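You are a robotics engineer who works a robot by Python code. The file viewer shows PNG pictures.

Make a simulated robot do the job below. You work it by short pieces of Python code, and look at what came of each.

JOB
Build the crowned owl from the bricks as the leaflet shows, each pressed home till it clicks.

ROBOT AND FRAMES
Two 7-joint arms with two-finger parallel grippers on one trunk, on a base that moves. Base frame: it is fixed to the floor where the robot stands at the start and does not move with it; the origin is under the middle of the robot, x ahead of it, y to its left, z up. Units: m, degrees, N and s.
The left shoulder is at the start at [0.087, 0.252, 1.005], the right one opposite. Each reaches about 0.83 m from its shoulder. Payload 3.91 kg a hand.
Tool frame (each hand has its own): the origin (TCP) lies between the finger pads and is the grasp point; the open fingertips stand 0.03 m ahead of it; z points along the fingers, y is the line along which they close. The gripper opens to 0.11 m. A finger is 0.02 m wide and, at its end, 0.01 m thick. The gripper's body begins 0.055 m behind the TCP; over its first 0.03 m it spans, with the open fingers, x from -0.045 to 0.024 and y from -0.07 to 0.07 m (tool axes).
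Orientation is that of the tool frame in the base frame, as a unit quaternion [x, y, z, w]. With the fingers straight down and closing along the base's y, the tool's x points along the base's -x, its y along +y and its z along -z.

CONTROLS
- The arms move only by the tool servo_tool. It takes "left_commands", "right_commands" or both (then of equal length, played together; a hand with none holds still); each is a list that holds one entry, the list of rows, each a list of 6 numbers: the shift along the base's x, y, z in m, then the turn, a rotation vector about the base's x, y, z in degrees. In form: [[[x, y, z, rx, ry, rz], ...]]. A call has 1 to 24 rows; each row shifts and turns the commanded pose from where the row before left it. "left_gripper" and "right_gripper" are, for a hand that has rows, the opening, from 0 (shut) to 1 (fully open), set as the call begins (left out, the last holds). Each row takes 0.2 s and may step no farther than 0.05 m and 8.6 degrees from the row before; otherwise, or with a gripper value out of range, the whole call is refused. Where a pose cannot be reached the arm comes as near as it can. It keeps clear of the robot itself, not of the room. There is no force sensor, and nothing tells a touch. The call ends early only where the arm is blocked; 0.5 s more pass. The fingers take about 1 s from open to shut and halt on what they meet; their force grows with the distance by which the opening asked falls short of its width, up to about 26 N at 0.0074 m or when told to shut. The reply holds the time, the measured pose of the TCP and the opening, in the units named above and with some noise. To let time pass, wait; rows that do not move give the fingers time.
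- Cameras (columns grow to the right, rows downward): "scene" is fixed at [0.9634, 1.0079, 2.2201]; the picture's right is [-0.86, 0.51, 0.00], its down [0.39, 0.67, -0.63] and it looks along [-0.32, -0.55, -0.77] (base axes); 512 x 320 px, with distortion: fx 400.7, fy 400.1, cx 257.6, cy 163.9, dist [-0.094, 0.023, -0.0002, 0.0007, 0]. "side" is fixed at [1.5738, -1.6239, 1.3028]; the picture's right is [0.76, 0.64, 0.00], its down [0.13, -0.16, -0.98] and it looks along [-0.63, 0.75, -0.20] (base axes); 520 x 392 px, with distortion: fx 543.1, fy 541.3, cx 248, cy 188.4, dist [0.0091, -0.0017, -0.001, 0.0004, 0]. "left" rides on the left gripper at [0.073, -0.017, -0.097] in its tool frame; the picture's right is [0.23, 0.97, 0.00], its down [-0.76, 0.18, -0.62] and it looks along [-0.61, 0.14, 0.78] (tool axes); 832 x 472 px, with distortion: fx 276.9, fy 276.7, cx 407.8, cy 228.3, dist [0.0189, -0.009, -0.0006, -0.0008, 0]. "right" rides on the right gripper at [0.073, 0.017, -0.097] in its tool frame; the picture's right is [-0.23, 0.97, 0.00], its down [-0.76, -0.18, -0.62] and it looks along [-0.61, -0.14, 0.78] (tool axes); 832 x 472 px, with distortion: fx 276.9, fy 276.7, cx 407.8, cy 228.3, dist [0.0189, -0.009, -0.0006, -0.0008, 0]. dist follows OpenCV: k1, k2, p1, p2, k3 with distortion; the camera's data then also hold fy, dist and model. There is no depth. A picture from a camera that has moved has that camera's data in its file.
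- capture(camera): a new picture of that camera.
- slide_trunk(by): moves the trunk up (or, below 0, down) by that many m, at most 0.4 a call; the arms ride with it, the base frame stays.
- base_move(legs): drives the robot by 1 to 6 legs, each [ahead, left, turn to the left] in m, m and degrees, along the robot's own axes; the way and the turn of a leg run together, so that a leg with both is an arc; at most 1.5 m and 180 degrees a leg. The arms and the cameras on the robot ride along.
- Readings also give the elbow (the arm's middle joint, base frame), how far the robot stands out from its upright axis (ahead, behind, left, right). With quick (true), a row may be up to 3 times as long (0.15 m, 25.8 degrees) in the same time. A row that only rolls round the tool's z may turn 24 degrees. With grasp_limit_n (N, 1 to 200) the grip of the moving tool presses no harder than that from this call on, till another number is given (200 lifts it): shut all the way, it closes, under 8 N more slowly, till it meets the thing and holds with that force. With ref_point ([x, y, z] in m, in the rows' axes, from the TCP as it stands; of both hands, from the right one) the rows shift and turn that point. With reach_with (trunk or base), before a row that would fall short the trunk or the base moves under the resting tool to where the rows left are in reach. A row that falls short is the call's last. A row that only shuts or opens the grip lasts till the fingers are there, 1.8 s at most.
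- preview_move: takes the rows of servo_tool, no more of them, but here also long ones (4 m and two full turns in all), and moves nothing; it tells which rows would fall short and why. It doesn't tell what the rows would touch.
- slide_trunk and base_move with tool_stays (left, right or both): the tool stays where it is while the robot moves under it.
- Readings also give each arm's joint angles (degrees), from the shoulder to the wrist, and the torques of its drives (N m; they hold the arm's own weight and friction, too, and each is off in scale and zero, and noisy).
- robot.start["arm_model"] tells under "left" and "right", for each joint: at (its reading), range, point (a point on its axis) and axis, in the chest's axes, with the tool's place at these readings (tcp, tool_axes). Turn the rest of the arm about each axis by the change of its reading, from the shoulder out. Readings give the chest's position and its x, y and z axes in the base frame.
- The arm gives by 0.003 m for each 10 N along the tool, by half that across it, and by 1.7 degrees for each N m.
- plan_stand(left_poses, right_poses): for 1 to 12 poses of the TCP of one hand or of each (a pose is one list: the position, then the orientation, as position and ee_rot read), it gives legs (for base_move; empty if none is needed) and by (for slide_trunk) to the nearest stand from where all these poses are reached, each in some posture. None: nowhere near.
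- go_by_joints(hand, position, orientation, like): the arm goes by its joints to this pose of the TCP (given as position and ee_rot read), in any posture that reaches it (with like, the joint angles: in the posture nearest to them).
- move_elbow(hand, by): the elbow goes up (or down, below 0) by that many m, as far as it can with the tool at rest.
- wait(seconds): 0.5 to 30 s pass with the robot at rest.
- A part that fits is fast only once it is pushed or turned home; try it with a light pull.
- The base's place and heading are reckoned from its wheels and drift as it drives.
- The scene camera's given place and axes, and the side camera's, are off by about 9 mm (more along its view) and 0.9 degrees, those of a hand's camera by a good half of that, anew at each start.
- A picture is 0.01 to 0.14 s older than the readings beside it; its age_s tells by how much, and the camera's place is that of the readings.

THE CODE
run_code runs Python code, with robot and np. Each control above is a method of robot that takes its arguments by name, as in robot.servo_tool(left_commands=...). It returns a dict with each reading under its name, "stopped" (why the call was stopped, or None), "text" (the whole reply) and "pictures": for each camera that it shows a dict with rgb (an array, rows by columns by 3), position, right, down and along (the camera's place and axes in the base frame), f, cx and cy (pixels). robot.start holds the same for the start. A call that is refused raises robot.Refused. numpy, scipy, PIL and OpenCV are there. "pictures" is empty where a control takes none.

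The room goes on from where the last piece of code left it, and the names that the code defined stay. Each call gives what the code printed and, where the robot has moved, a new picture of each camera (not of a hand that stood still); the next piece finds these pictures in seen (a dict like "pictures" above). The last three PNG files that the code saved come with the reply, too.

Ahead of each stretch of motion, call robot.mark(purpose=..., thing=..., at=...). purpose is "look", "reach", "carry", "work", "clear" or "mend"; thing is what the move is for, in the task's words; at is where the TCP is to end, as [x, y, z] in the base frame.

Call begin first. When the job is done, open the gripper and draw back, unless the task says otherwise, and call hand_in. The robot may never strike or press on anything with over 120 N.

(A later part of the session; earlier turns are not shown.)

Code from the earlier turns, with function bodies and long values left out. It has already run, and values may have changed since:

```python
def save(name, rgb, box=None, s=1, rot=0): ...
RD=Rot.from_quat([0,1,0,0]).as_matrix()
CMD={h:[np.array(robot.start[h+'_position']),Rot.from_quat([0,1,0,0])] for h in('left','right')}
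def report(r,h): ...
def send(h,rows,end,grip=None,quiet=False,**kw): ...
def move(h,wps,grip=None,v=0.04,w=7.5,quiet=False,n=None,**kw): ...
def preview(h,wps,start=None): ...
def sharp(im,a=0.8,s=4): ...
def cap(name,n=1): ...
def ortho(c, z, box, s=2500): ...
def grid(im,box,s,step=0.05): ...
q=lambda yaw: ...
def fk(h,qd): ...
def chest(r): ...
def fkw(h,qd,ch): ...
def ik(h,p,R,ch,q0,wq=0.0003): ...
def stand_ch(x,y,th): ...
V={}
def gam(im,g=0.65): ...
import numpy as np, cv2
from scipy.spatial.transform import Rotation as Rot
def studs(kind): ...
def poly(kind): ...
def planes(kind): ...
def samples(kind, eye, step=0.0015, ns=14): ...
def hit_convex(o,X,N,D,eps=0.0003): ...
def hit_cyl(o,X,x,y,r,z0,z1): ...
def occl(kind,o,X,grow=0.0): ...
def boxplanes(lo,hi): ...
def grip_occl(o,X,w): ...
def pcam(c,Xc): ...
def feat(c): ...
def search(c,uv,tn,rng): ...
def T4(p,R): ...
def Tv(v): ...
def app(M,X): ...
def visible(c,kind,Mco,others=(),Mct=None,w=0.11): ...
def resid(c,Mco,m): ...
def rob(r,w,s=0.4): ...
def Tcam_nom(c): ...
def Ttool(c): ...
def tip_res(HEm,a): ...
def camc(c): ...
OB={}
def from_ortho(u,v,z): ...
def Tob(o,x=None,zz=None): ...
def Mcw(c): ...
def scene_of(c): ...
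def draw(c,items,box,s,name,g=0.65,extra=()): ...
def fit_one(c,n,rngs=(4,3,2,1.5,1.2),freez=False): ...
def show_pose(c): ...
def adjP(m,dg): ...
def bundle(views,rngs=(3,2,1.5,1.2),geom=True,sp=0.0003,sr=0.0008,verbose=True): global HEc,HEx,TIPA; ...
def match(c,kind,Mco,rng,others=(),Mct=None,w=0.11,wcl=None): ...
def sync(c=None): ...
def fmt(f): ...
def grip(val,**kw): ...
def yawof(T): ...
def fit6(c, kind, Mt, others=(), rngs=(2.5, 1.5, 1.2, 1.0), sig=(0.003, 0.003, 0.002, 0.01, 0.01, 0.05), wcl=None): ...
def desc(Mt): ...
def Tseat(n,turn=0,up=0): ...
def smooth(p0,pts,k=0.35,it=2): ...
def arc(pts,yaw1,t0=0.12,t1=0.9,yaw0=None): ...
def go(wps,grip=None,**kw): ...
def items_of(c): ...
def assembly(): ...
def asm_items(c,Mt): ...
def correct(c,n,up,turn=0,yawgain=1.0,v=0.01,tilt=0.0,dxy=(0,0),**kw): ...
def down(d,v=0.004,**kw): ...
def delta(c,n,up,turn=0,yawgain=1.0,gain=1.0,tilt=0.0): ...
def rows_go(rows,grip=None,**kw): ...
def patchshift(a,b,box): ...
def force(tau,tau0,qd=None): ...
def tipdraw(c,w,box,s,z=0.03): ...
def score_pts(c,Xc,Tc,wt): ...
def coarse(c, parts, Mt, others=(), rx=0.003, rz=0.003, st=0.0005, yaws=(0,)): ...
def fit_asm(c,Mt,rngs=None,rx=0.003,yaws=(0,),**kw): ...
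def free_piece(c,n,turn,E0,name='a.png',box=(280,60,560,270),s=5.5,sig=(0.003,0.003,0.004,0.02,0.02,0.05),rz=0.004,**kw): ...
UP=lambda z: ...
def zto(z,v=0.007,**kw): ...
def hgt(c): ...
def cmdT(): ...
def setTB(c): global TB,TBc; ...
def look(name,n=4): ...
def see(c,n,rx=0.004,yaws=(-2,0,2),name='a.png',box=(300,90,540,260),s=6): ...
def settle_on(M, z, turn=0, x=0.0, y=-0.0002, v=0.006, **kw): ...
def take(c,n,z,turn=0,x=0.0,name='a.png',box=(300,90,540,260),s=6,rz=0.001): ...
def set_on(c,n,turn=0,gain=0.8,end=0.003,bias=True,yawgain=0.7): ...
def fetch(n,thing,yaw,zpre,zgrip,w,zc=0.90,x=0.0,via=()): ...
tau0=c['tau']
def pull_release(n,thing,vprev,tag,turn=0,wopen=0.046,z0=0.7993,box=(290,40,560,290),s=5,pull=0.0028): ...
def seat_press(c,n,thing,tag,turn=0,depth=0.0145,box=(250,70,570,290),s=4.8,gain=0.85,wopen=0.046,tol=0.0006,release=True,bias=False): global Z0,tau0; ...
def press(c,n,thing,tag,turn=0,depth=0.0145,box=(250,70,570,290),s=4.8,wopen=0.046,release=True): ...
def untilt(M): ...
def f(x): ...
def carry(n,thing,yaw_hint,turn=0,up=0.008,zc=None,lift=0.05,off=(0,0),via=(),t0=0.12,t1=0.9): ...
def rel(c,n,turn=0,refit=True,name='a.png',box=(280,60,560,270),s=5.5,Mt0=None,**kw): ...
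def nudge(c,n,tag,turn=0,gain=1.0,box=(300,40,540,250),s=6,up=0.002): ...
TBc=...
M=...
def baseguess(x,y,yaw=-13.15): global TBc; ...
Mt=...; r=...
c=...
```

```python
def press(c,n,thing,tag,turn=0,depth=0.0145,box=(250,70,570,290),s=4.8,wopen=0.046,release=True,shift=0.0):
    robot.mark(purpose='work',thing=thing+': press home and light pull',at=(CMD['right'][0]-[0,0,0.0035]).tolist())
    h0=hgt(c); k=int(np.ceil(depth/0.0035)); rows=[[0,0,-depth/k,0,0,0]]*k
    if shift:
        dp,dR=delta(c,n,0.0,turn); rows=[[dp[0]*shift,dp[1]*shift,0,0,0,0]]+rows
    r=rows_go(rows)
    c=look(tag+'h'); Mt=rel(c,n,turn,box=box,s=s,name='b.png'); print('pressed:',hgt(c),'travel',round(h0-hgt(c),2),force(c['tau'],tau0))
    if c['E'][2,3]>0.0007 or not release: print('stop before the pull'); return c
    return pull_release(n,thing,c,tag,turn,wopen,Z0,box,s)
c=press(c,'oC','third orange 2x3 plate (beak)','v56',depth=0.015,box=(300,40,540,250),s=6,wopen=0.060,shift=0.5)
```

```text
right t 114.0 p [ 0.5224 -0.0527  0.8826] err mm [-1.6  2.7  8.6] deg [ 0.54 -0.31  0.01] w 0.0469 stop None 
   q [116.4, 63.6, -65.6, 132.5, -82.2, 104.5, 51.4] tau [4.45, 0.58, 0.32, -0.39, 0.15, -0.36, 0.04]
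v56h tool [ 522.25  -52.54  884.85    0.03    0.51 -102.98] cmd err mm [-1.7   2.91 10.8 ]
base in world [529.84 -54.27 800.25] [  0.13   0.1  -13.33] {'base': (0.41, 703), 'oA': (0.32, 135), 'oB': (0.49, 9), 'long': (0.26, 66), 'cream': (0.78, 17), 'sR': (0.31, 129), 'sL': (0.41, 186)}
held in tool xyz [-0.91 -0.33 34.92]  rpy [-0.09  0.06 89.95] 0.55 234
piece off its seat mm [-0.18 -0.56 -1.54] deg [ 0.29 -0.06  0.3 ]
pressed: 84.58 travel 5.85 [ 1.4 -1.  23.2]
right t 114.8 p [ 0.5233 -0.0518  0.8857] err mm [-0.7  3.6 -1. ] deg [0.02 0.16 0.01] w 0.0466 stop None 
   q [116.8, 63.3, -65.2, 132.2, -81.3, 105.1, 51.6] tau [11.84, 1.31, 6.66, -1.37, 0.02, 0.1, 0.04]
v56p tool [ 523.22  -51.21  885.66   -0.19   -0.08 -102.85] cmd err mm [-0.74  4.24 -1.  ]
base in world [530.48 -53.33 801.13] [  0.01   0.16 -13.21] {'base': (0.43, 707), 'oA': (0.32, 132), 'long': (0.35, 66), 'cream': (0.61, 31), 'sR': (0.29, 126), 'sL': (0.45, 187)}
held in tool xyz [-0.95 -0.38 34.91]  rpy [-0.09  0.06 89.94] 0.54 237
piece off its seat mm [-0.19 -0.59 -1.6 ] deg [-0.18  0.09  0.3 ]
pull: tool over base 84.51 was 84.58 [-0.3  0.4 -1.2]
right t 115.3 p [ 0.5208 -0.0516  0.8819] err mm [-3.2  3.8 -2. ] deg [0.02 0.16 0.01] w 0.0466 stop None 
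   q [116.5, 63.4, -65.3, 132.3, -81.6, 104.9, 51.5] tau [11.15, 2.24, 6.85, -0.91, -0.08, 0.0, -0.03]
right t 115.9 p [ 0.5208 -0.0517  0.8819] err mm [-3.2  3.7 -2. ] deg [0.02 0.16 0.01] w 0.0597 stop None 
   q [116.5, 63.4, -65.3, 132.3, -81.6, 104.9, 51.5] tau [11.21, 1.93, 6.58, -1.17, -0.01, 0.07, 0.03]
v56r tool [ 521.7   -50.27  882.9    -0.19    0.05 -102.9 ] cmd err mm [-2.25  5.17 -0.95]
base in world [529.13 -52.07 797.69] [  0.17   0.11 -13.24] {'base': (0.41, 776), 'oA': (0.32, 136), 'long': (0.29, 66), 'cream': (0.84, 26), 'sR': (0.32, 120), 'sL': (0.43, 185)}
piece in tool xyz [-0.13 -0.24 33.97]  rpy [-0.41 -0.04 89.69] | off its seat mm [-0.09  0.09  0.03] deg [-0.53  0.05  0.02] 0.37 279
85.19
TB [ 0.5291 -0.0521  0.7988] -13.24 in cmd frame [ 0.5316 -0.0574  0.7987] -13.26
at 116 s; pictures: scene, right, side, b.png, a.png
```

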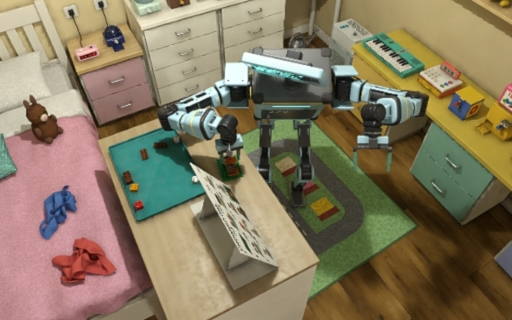

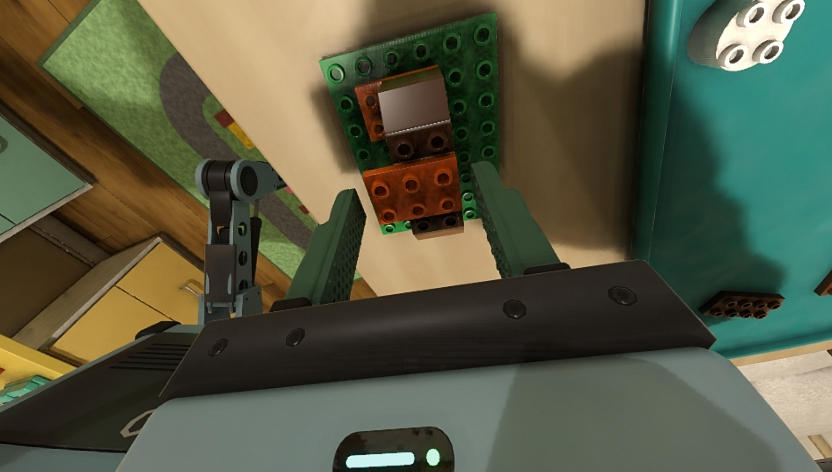

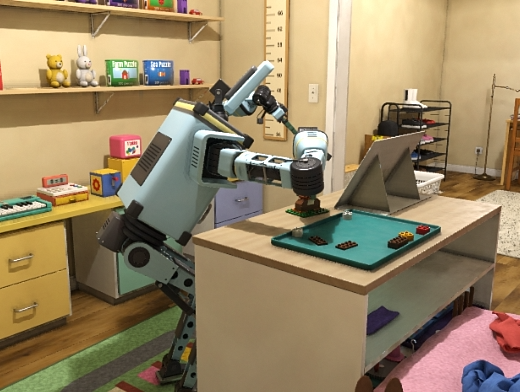

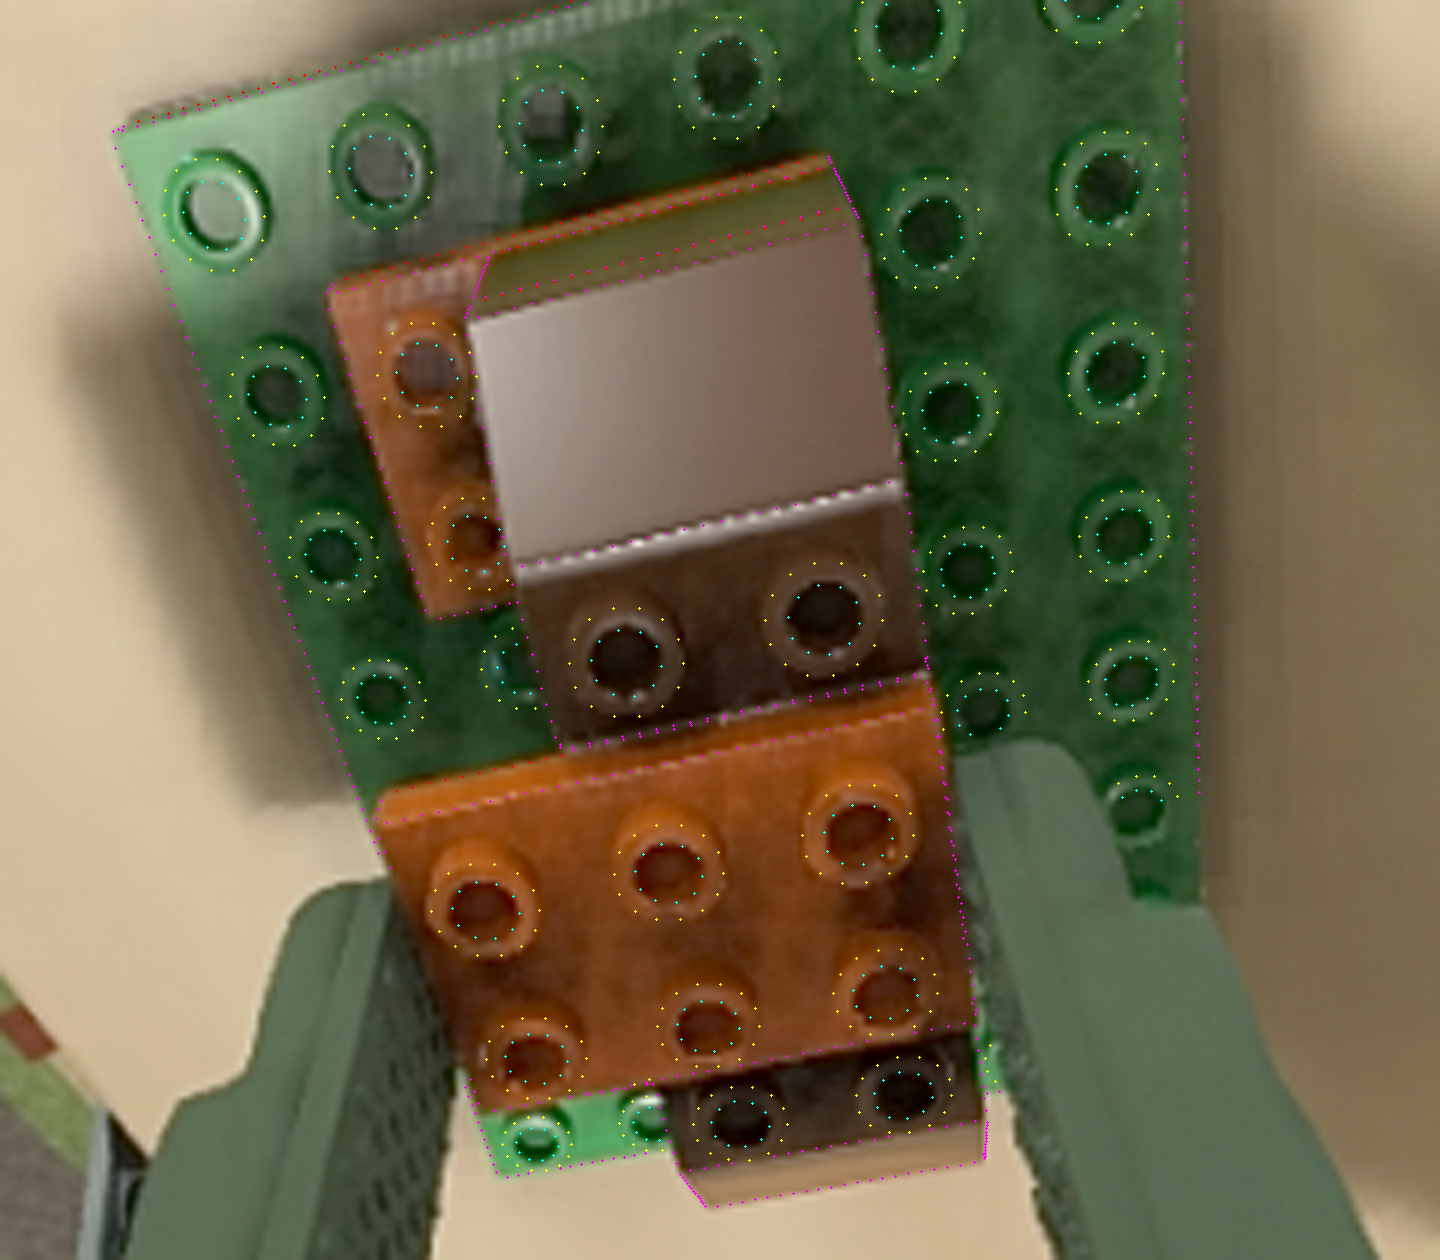

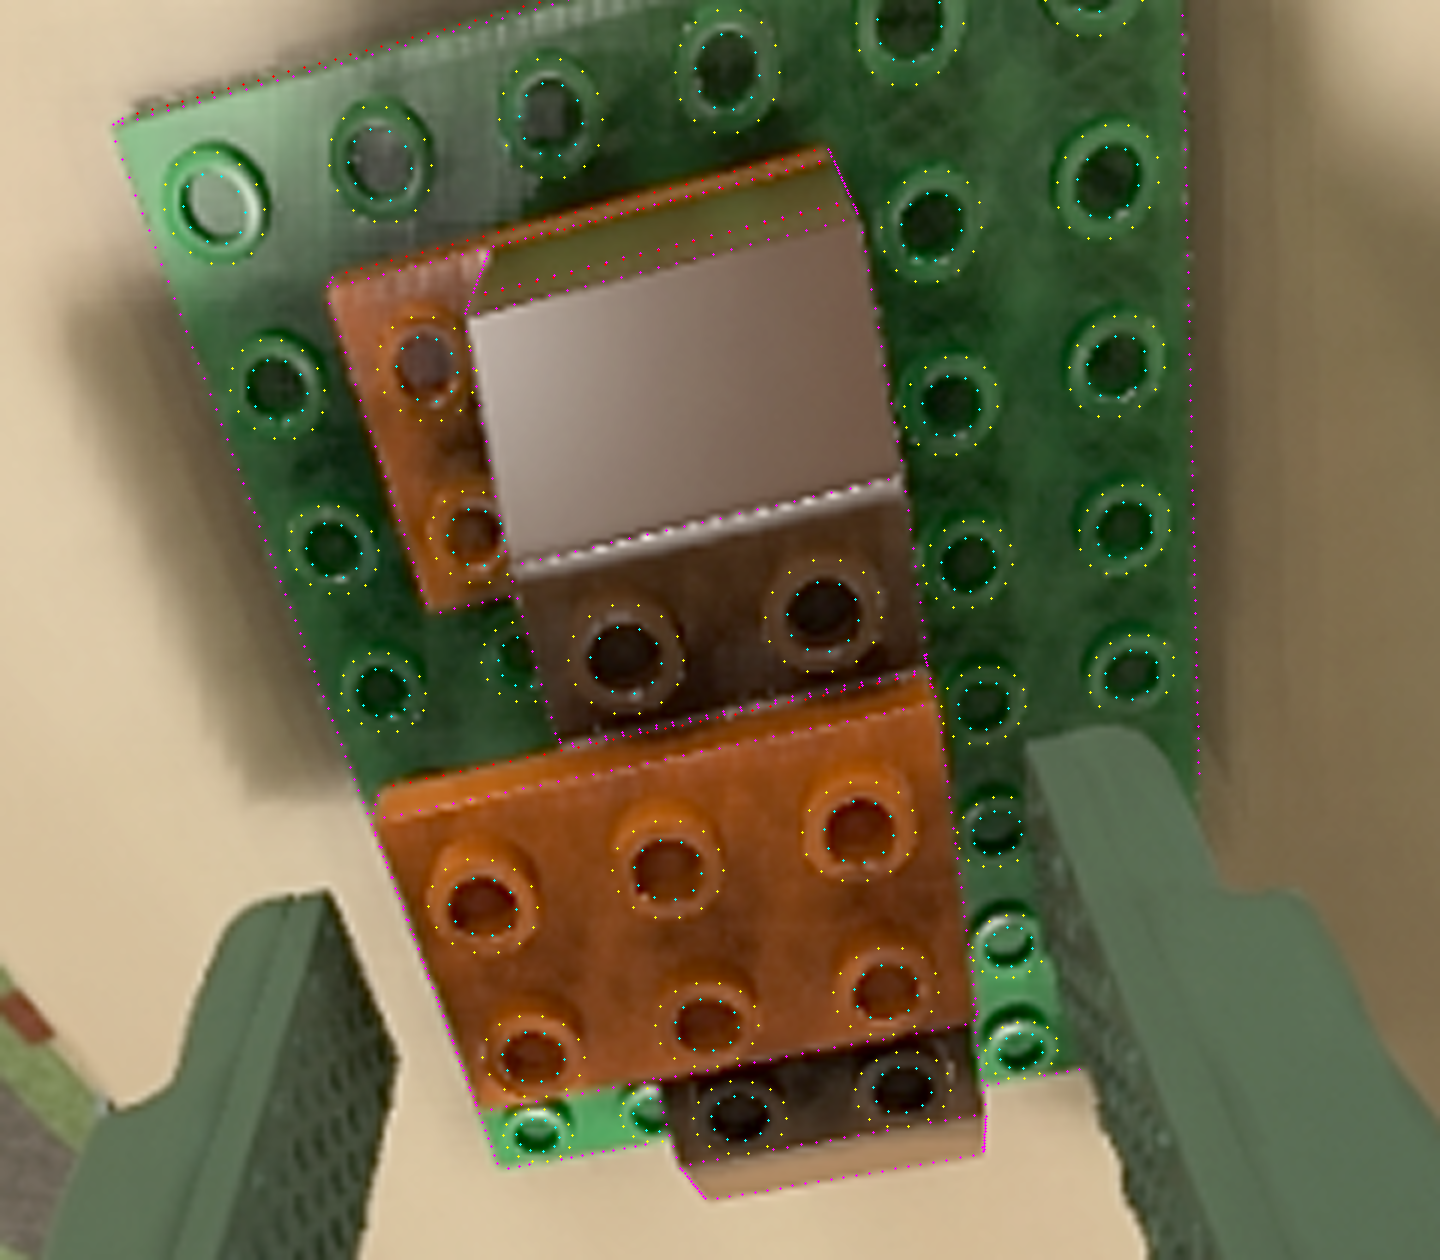

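```python
print(CMD['right'][0], yawof(CMD['right'][1].as_matrix()@RD.T))
c=cap('scene',2); save('a.png',c['rgb'],(150,60,400,260),4)
c=cap('right',2); save('b.png',c['rgb'],(0,0,832,472),1.5)
c=cap('side',2); save('c.png',c['rgb'],(150,100,400,300),4)
```

```text
[ 0.524  -0.0554  0.8839] -102.92488020205545
at 116 s; pictures: a.png, b.png, c.png
```

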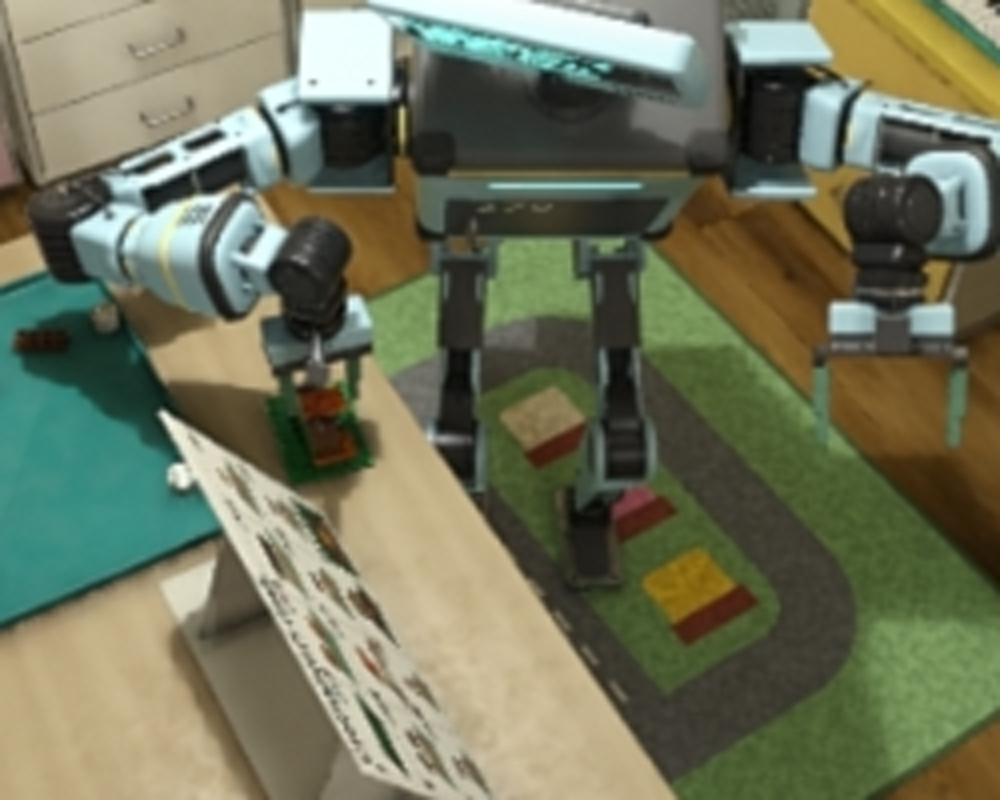

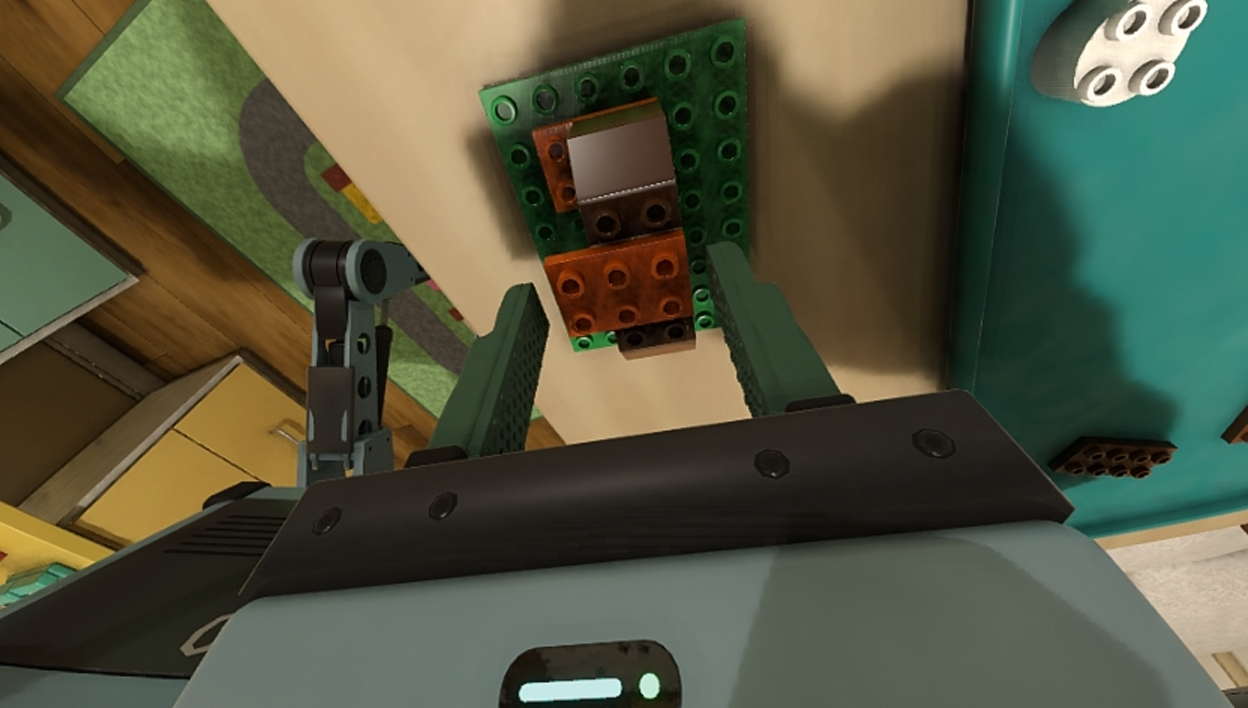

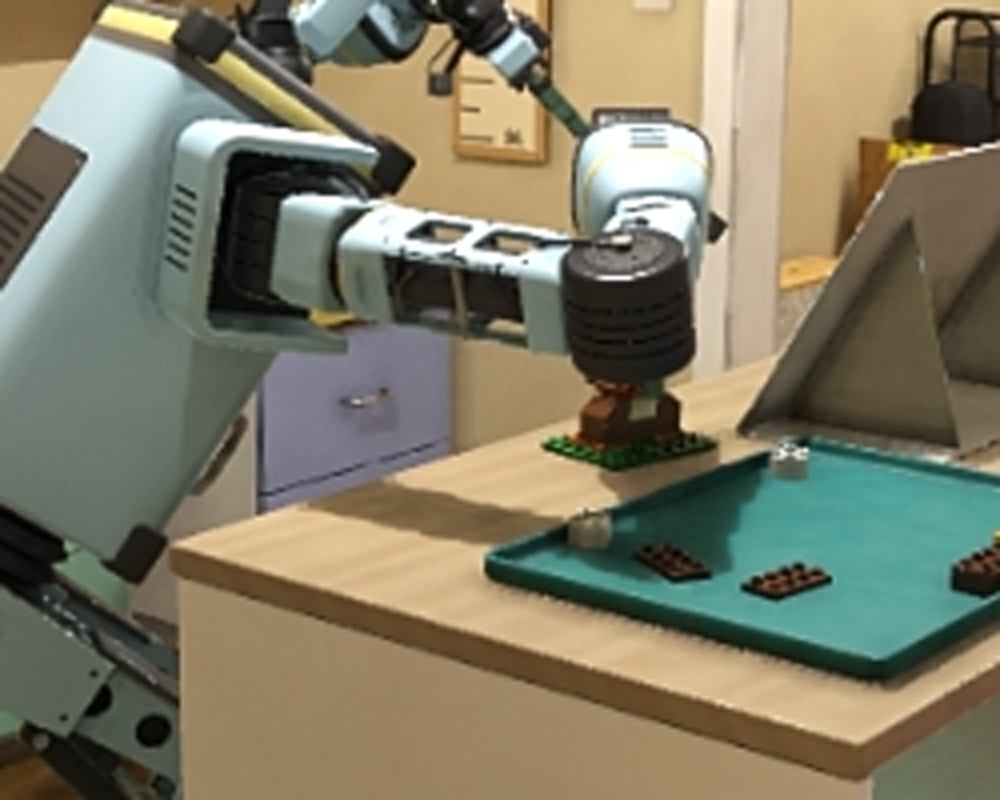

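```python
OB['pB']['x'][:2]+=[0.002,-0.003]
r=fetch('pB','brown 2x4 plate (step 7)',-9.4,0.853,0.839,0.082,zc=0.935,via=[[0.66,-0.19,0.935]])
if r is not None:
    c=look('v57'); OB['pB']['x'][:2]-=[0.002,-0.003]
    M=see(c,'pB',rx=0.006,box=(260,70,560,290),s=5)
```

```text
right t 119.7 p [ 0.839  -0.3266  0.8503] err mm [ 0.   1.8 -2.7] deg [ 0.  0. -0.] w 0.0817 stop None 
   q [113.2, 105.9, -74.8, 91.4, -86.4, 93.1, -125.0] tau [3.33, 4.98, 8.17, -0.5, 0.0, 0.08, 0.05]
v57 tool [ 839.74 -325.99  852.73   -0.      0.05   -9.43] cmd err mm [ 0.77  2.42 -0.27]
pB in tool xyz [ 0.15  1.81 47.04]  rpy [-0.01 -0.09 -0.04] 0.28 360 | world [ 839.8 -324.2  805.7] -9.47
at 120 s; pictures: scene, right, side, a.png
```

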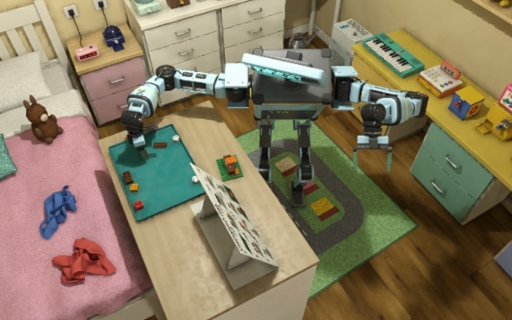

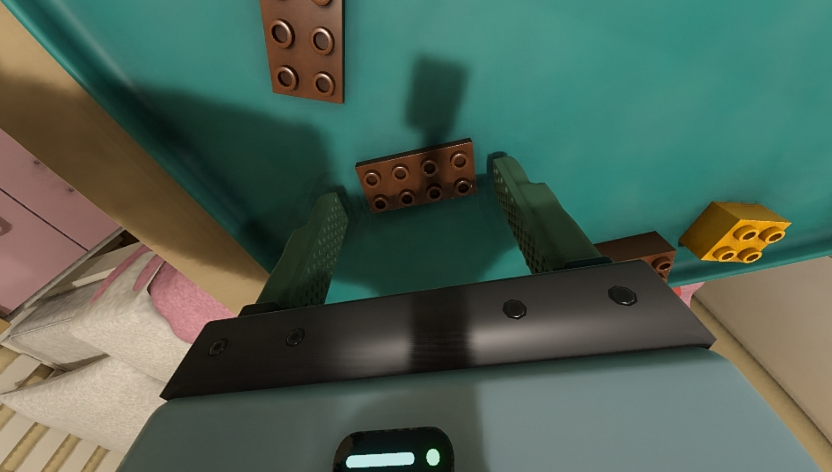

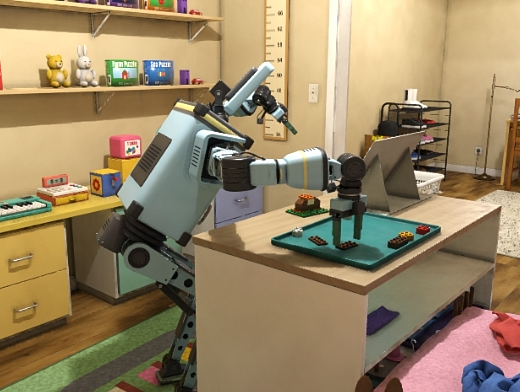

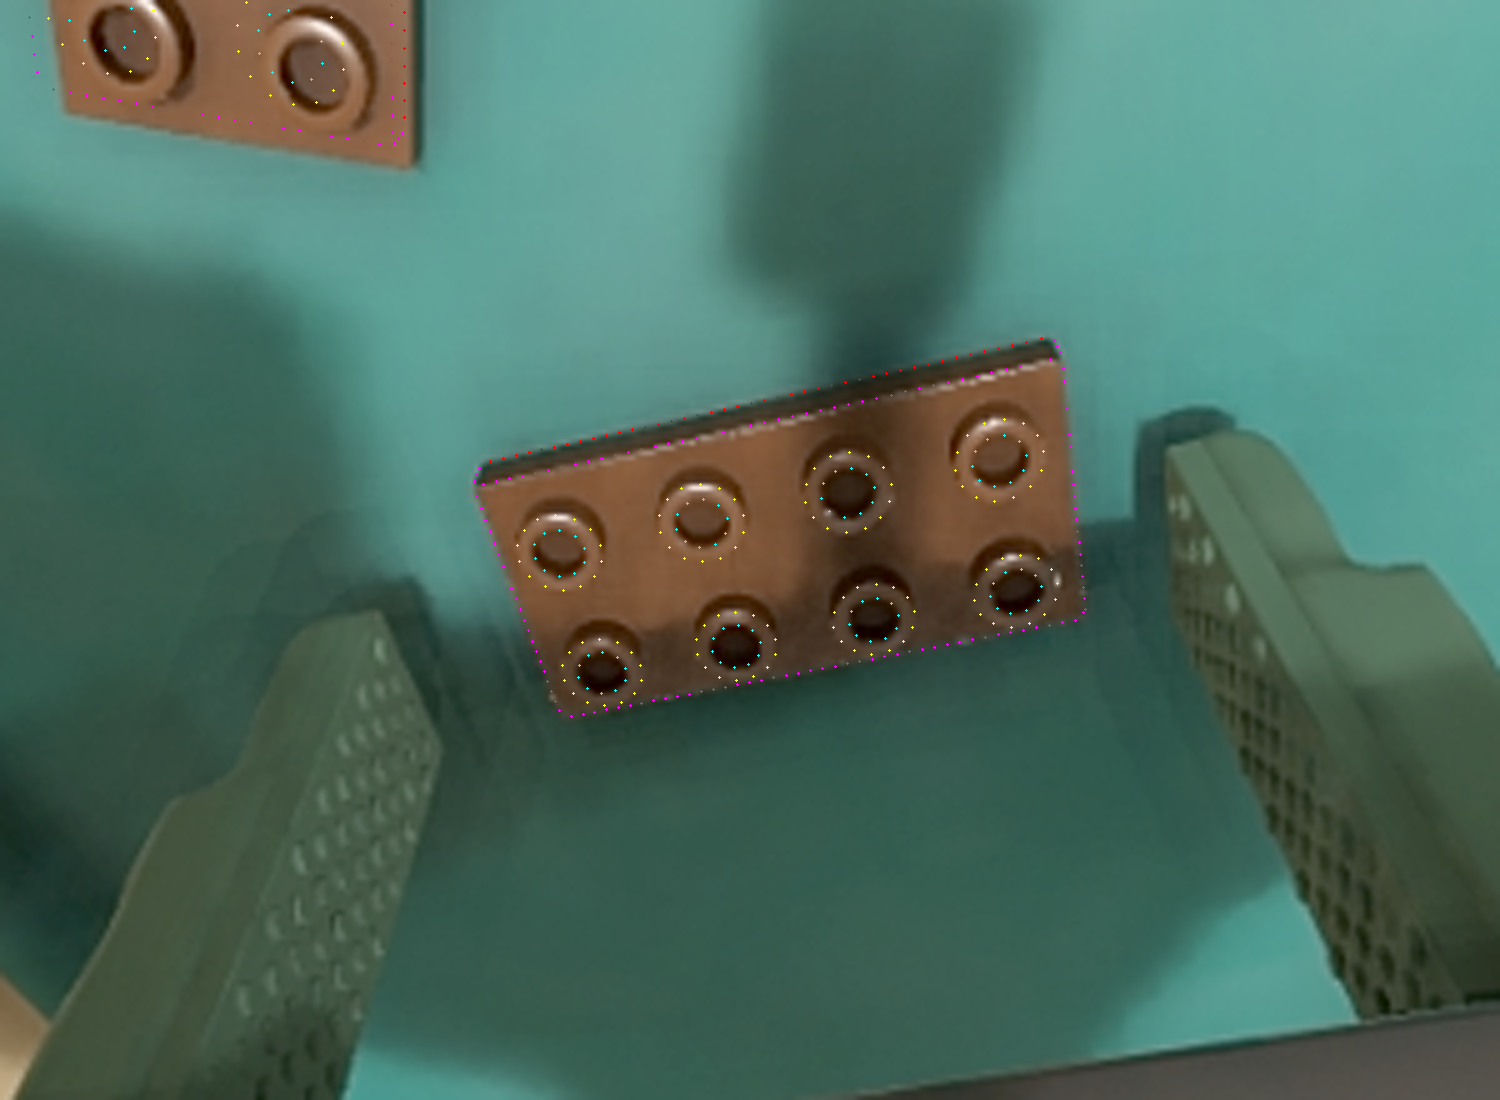

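```python
r=settle_on(M,0.0337)
r=grip(0)
c=look('v58'); take(c,'pB',0.0337,box=(280,80,560,270),s=5)
```

```text
step [  0.18   2.01 -13.34] 0.06
right t 120.8 p [ 0.8377 -0.3236  0.8385] err mm [-1.5  2.8 -1.2] deg [ 0.    0.   -0.06] w 0.0817 stop None 
   q [112.3, 105.8, -76.3, 91.8, -86.2, 90.8, -124.5] tau [2.83, 4.38, 7.84, -0.66, 0.04, 0.01, 0.03]
right t 121.9 p [ 0.8376 -0.3235  0.8385] err mm [-1.6  2.9 -1.2] deg [ 0.    0.   -0.06] w 0.0628 stop None 
   q [112.3, 105.8, -76.3, 91.8, -86.2, 90.8, -124.5] tau [3.04, 4.84, 8.09, -0.77, 0.01, 0.07, 0.03]
v58 tool [ 838.45 -323.06  839.48   -0.11    0.2    -9.45] cmd err mm [-0.71  3.34 -0.18]
held pB in tool xyz [-0.83 -0.17 34.42]  rpy [ 0.02 -0.16  0.03] 0.29 328
at 122 s; pictures: scene, right, side, a.png
```

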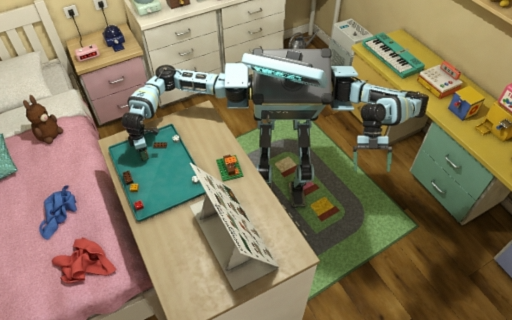

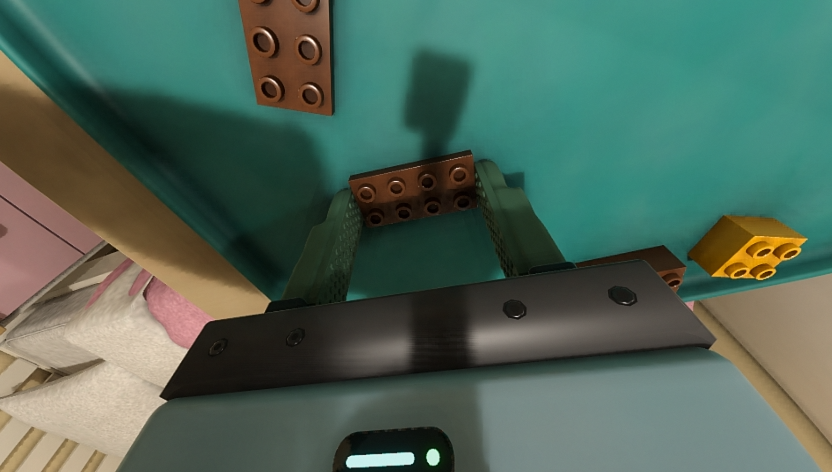

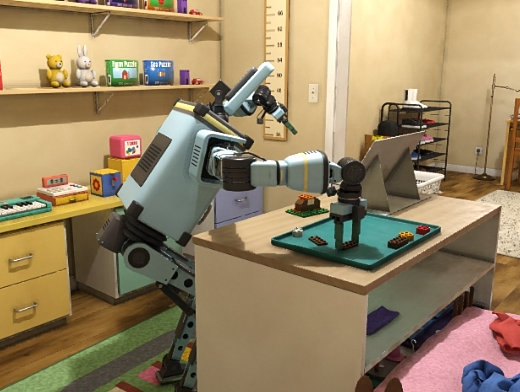

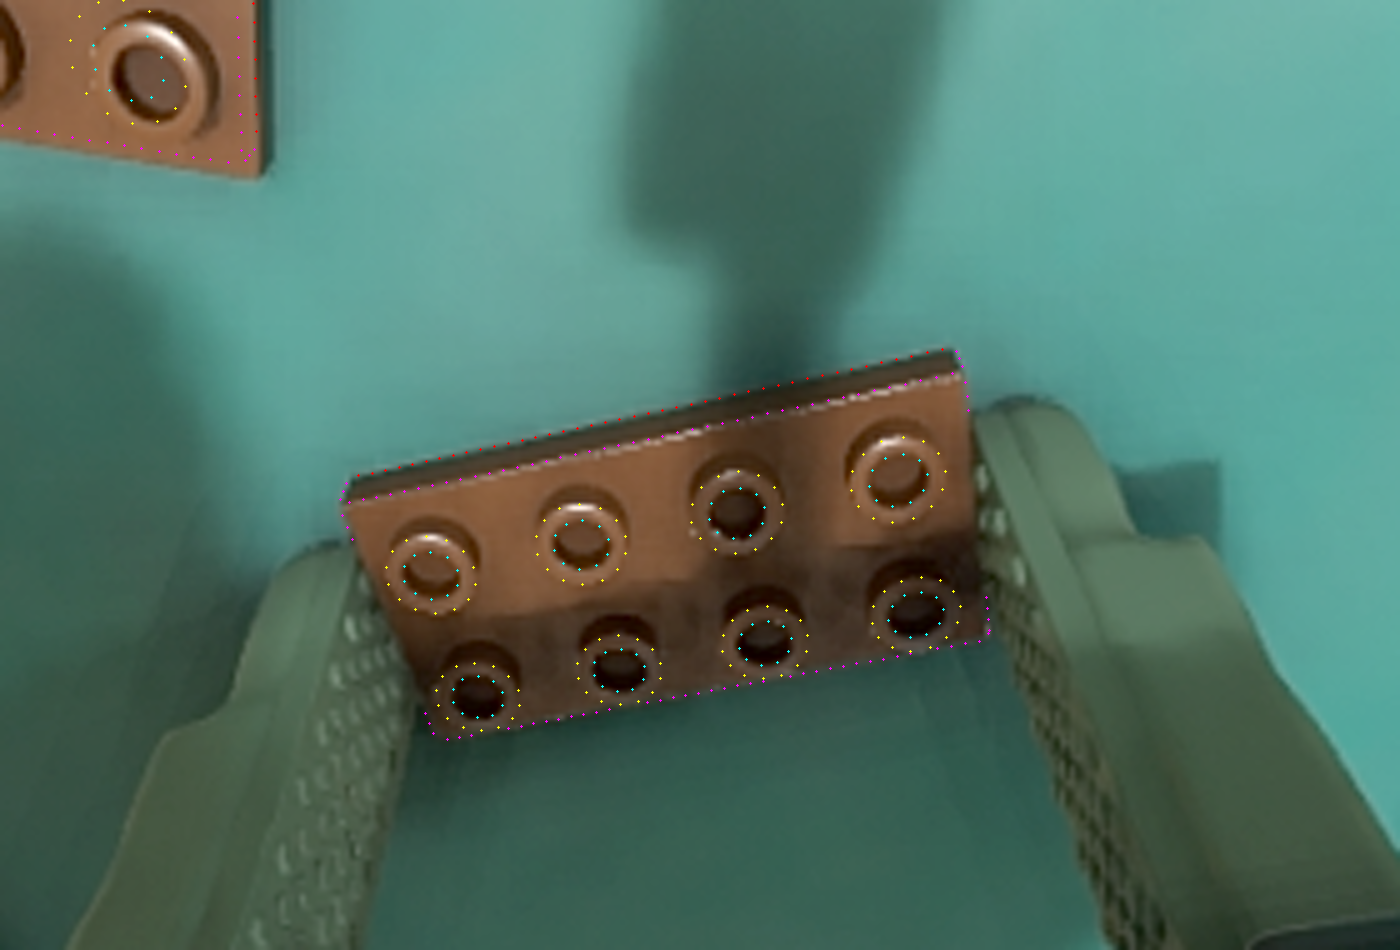

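```python
baseguess(0.5346,-0.0555)
r=carry('pB','brown 2x4 plate (step 7)',-13,turn=0,up=0.010,lift=0.06)
if r is not None:
    c=look('v59'); Mt=rel(c,'pB',0,box=(270,0,590,280),s=4.5,rx=0.005); print(hgt(c))
```

```text
to [ 0.5338 -0.0551  0.9014] -13.18 over 0.936
right t 125.2 p [ 0.5319 -0.052   0.9003] err mm [-1.9  3.1 -1.1] deg [-0.13 -0.1  -0.26] w 0.0628 stop None 
   q [121.1, 64.1, -67.0, 130.4, -79.0, 105.8, -39.7] tau [10.63, 1.67, 6.73, -1.35, 0.0, 0.03, -0.03]
v59 tool [531.48 -52.33 901.25  -0.06  -0.03 -13.36] cmd err mm [-2.35  2.81 -0.16]
base in world [531.47 -53.93 798.62] [ -0.09   0.19 -13.25] {'base': (0.31, 621), 'oA': (0.36, 127), 'oB': (0.31, 121), 'long': (0.35, 87), 'cream': (0.29, 30), 'sR': (0.44, 73), 'sL': (0.49, 102), 'oC': (0.3, 143)}
held in tool xyz [-0.82 -0.14 34.5 ]  rpy [-0.    0.21 -0.02] 0.38 325
piece off its seat mm [ 0.25  1.28 10.53] deg [ 0.03 -0.01 -0.13]
102.63
at 125 s; pictures: scene, right, side, a.png
```

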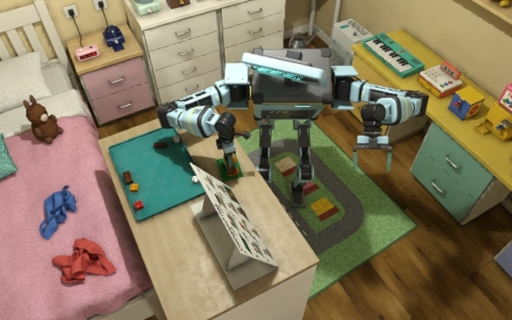

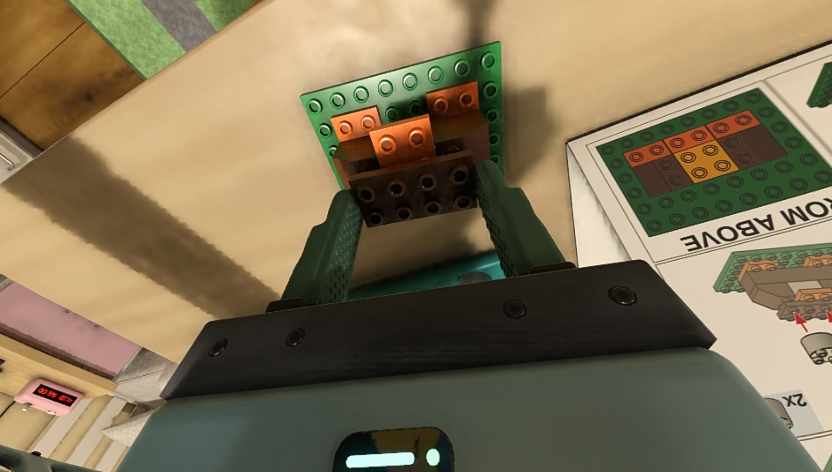

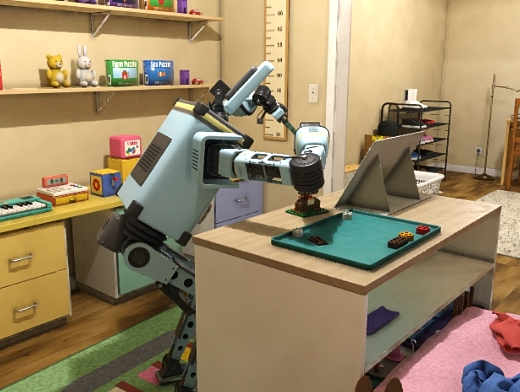

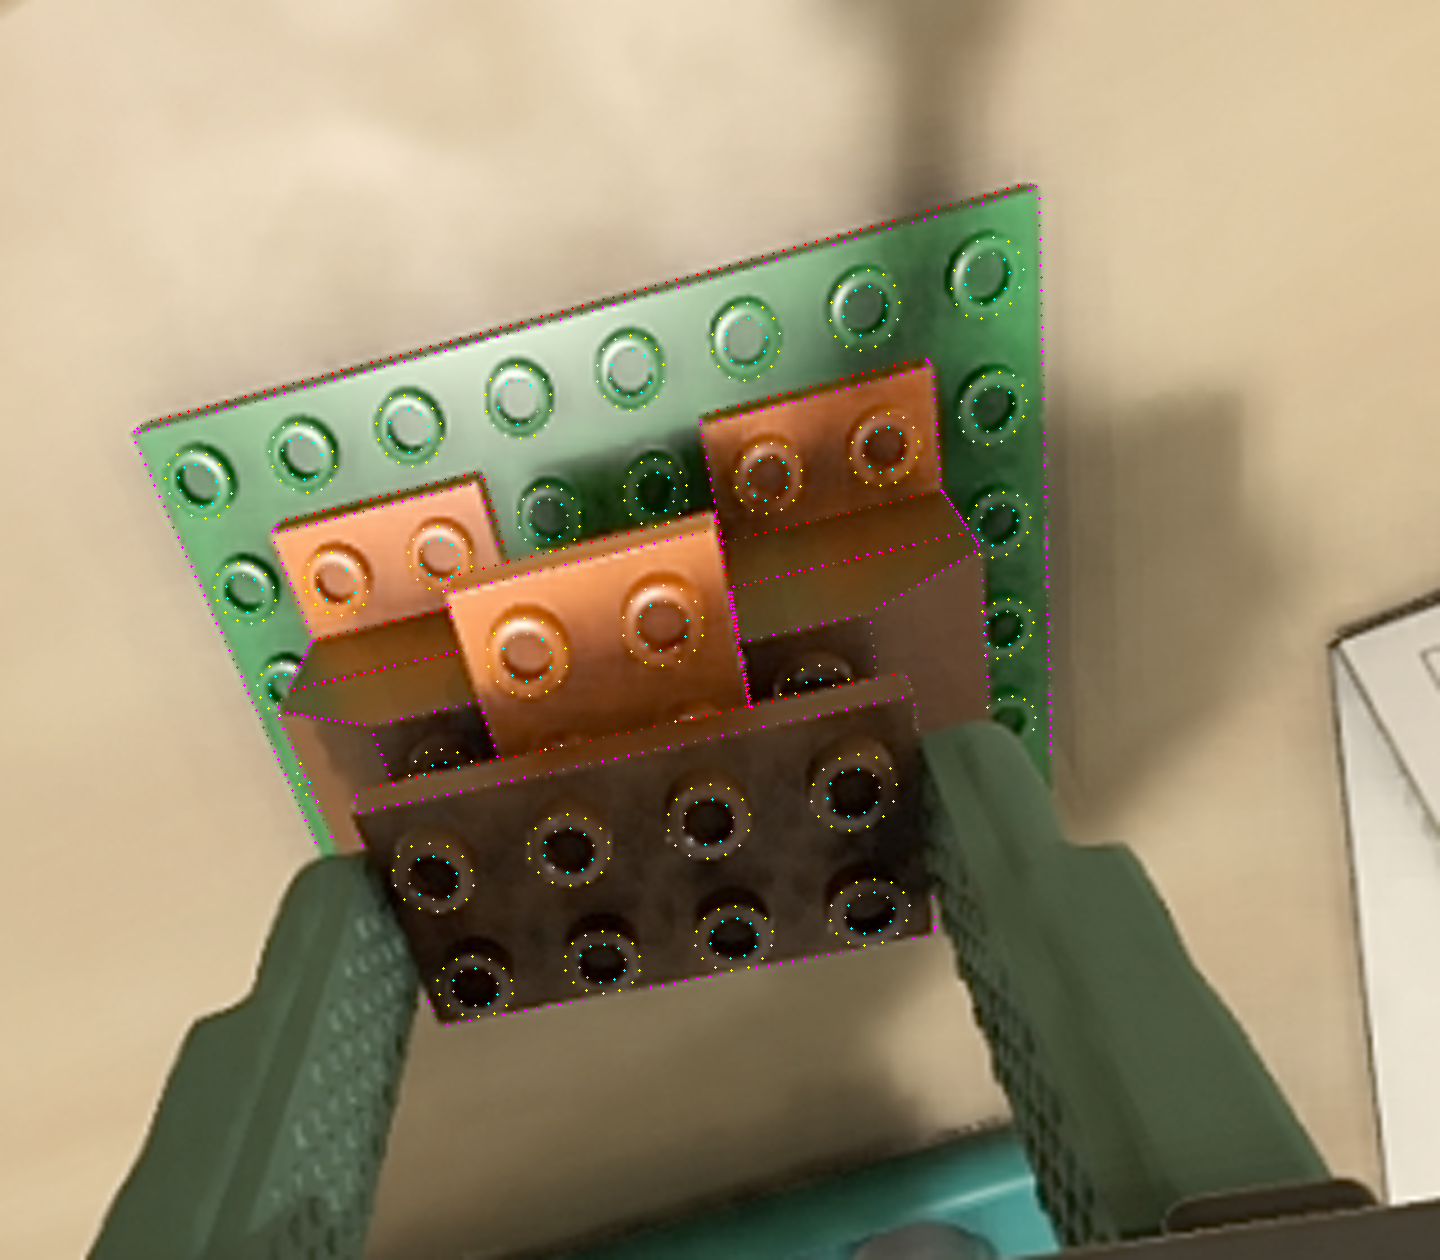

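```python
TB=Ttool(c)@Mt
c=seat_press(c,'pB','brown 2x4 plate (step 7)','v60',turn=0,depth=0.015,box=(280,30,560,260),s=5,gain=0.9,wopen=0.076,tol=0.0007)
```

```text
shift [-0.5  -1.07 -5.03] [-0.    0.    0.09]
right t 126.3 p [ 0.5324 -0.0524  0.8943] err mm [-0.9  3.8 -0.1] deg [-0.13 -0.1  -0.35] w 0.0628 stop None 
   q [120.3, 64.5, -67.2, 130.9, -79.8, 105.1, -39.9] tau [9.62, 1.42, 5.85, -1.25, 0.07, 0.02, -0.05]
v60s tool [530.77 -53.67 895.9   -0.07  -0.14 -13.34] cmd err mm [-2.57  2.54  1.51]
base in world [530.92 -53.93 799.13] [ -0.13   0.12 -13.25] {'base': (0.32, 617), 'oA': (0.32, 126), 'oB': (0.35, 120), 'long': (0.37, 87), 'cream': (0.52, 22), 'sR': (0.44, 64), 'sL': (0.5, 86), 'oC': (0.39, 132)}
held in tool xyz [-0.77 -0.14 34.49]  rpy [-0.01  0.15 -0.05] 0.36 327
piece off its seat mm [ 0.51 -0.1   4.68] deg [ 0.05 -0.11 -0.14]
set: 96.77 [0.2 0.1 3.1]
right t 127.6 p [ 0.5318 -0.0525  0.888 ] err mm [-1.5  3.7  8.6] deg [ 0.19 -0.37 -0.35] w 0.0629 stop None 
   q [119.3, 64.8, -67.4, 131.3, -81.1, 104.4, -40.0] tau [3.34, 0.98, 0.34, -0.59, -0.21, -0.48, 0.04]
v60h tool [531.58 -54.07 889.61   0.26  -0.31 -13.49] cmd err mm [-1.75  2.14 10.22]
base in world [532.65 -54.63 798.78] [ -0.14   0.12 -13.57] {'base': (0.32, 603), 'oA': (0.37, 124), 'oB': (0.31, 122), 'long': (0.32, 83), 'cream': (0.59, 9), 'sR': (0.42, 54), 'sL': (0.47, 73), 'oC': (0.34, 128)}
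held in tool xyz [-1.63 -0.29 34.26]  rpy [-0.08  0.07  0.07] 0.42 319
piece off its seat mm [ 0.52  0.03 -1.03] deg [ 0.33 -0.35  0.14]
pressed: 90.82 travel 5.95 [ 0.4 -2.6 24.7]
right t 128.4 p [ 0.5317 -0.054   0.8901] err mm [-1.6  2.2 -2.3] deg [-0.01 -0.11 -0.35] w 0.0629 stop None 
   q [120.7, 64.8, -68.6, 131.2, -80.3, 104.2, -40.0] tau [11.59, 0.58, 6.89, -1.56, 0.06, 0.13, 0.05]
v60p tool [531.85 -54.32 890.87  -0.19  -0.09 -13.48] cmd err mm [-1.48  1.89 -1.54]
base in world [532.5  -55.32 800.13] [ -0.37   0.24 -13.55] {'base': (0.35, 607), 'oA': (0.36, 130), 'oB': (0.3, 121), 'long': (0.34, 83), 'cream': (0.54, 21), 'sR': (0.36, 55), 'sL': (0.53, 71), 'oC': (0.36, 130)}
held in tool xyz [-1.65 -0.34 34.27]  rpy [-0.09  0.08  0.09] 0.42 318
piece off its seat mm [ 0.6   0.   -1.13] deg [ 0.09 -0.24  0.16]
pull: tool over base 90.74 was 90.82 [ 0.   0.3 -2.1]
right t 128.9 p [ 0.5317 -0.0528  0.8892] err mm [-1.6  3.4 -0.4] deg [ 0.09 -0.24 -0.35] w 0.0629 stop None 
   q [120.4, 64.9, -68.7, 131.3, -80.7, 104.0, -40.0] tau [10.47, 1.72, 6.47, -0.92, -0.03, -0.03, 0.01]
right t 129.4 p [ 0.5316 -0.0531  0.8879] err mm [-1.7  3.1 -1.7] deg [ 0.09 -0.24 -0.35] w 0.0756 stop None 
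   q [120.3, 64.9, -68.8, 131.4, -80.8, 103.9, -40.0] tau [11.33, 1.24, 6.81, -1.67, 0.08, 0.14, 0.0]
v60r tool [532.29 -53.7  887.82   0.09  -0.2  -13.4 ] cmd err mm [-1.05  2.51 -1.79]
base in world [533.18 -54.31 797.9 ] [ -0.1    0.16 -13.5 ] {'base': (0.31, 611), 'oA': (0.35, 128), 'oB': (0.3, 122), 'long': (0.32, 87), 'cream': (0.57, 20), 'sR': (0.45, 58), 'sL': (0.49, 77), 'oC': (0.35, 127)}
piece in tool xyz [-1.02 -0.28 32.39]  rpy [-0.46  0.65 -0.1 ] | off its seat mm [-0.05  0.05 -0.07] deg [-0.26  0.3   0.  ] 0.33 354
89.91
TB [ 0.5332 -0.0543  0.7988] -13.5 in cmd frame [ 0.5339 -0.0569  0.7997] -13.19
at 129 s; pictures: scene, right, side, b.png, a.png
```

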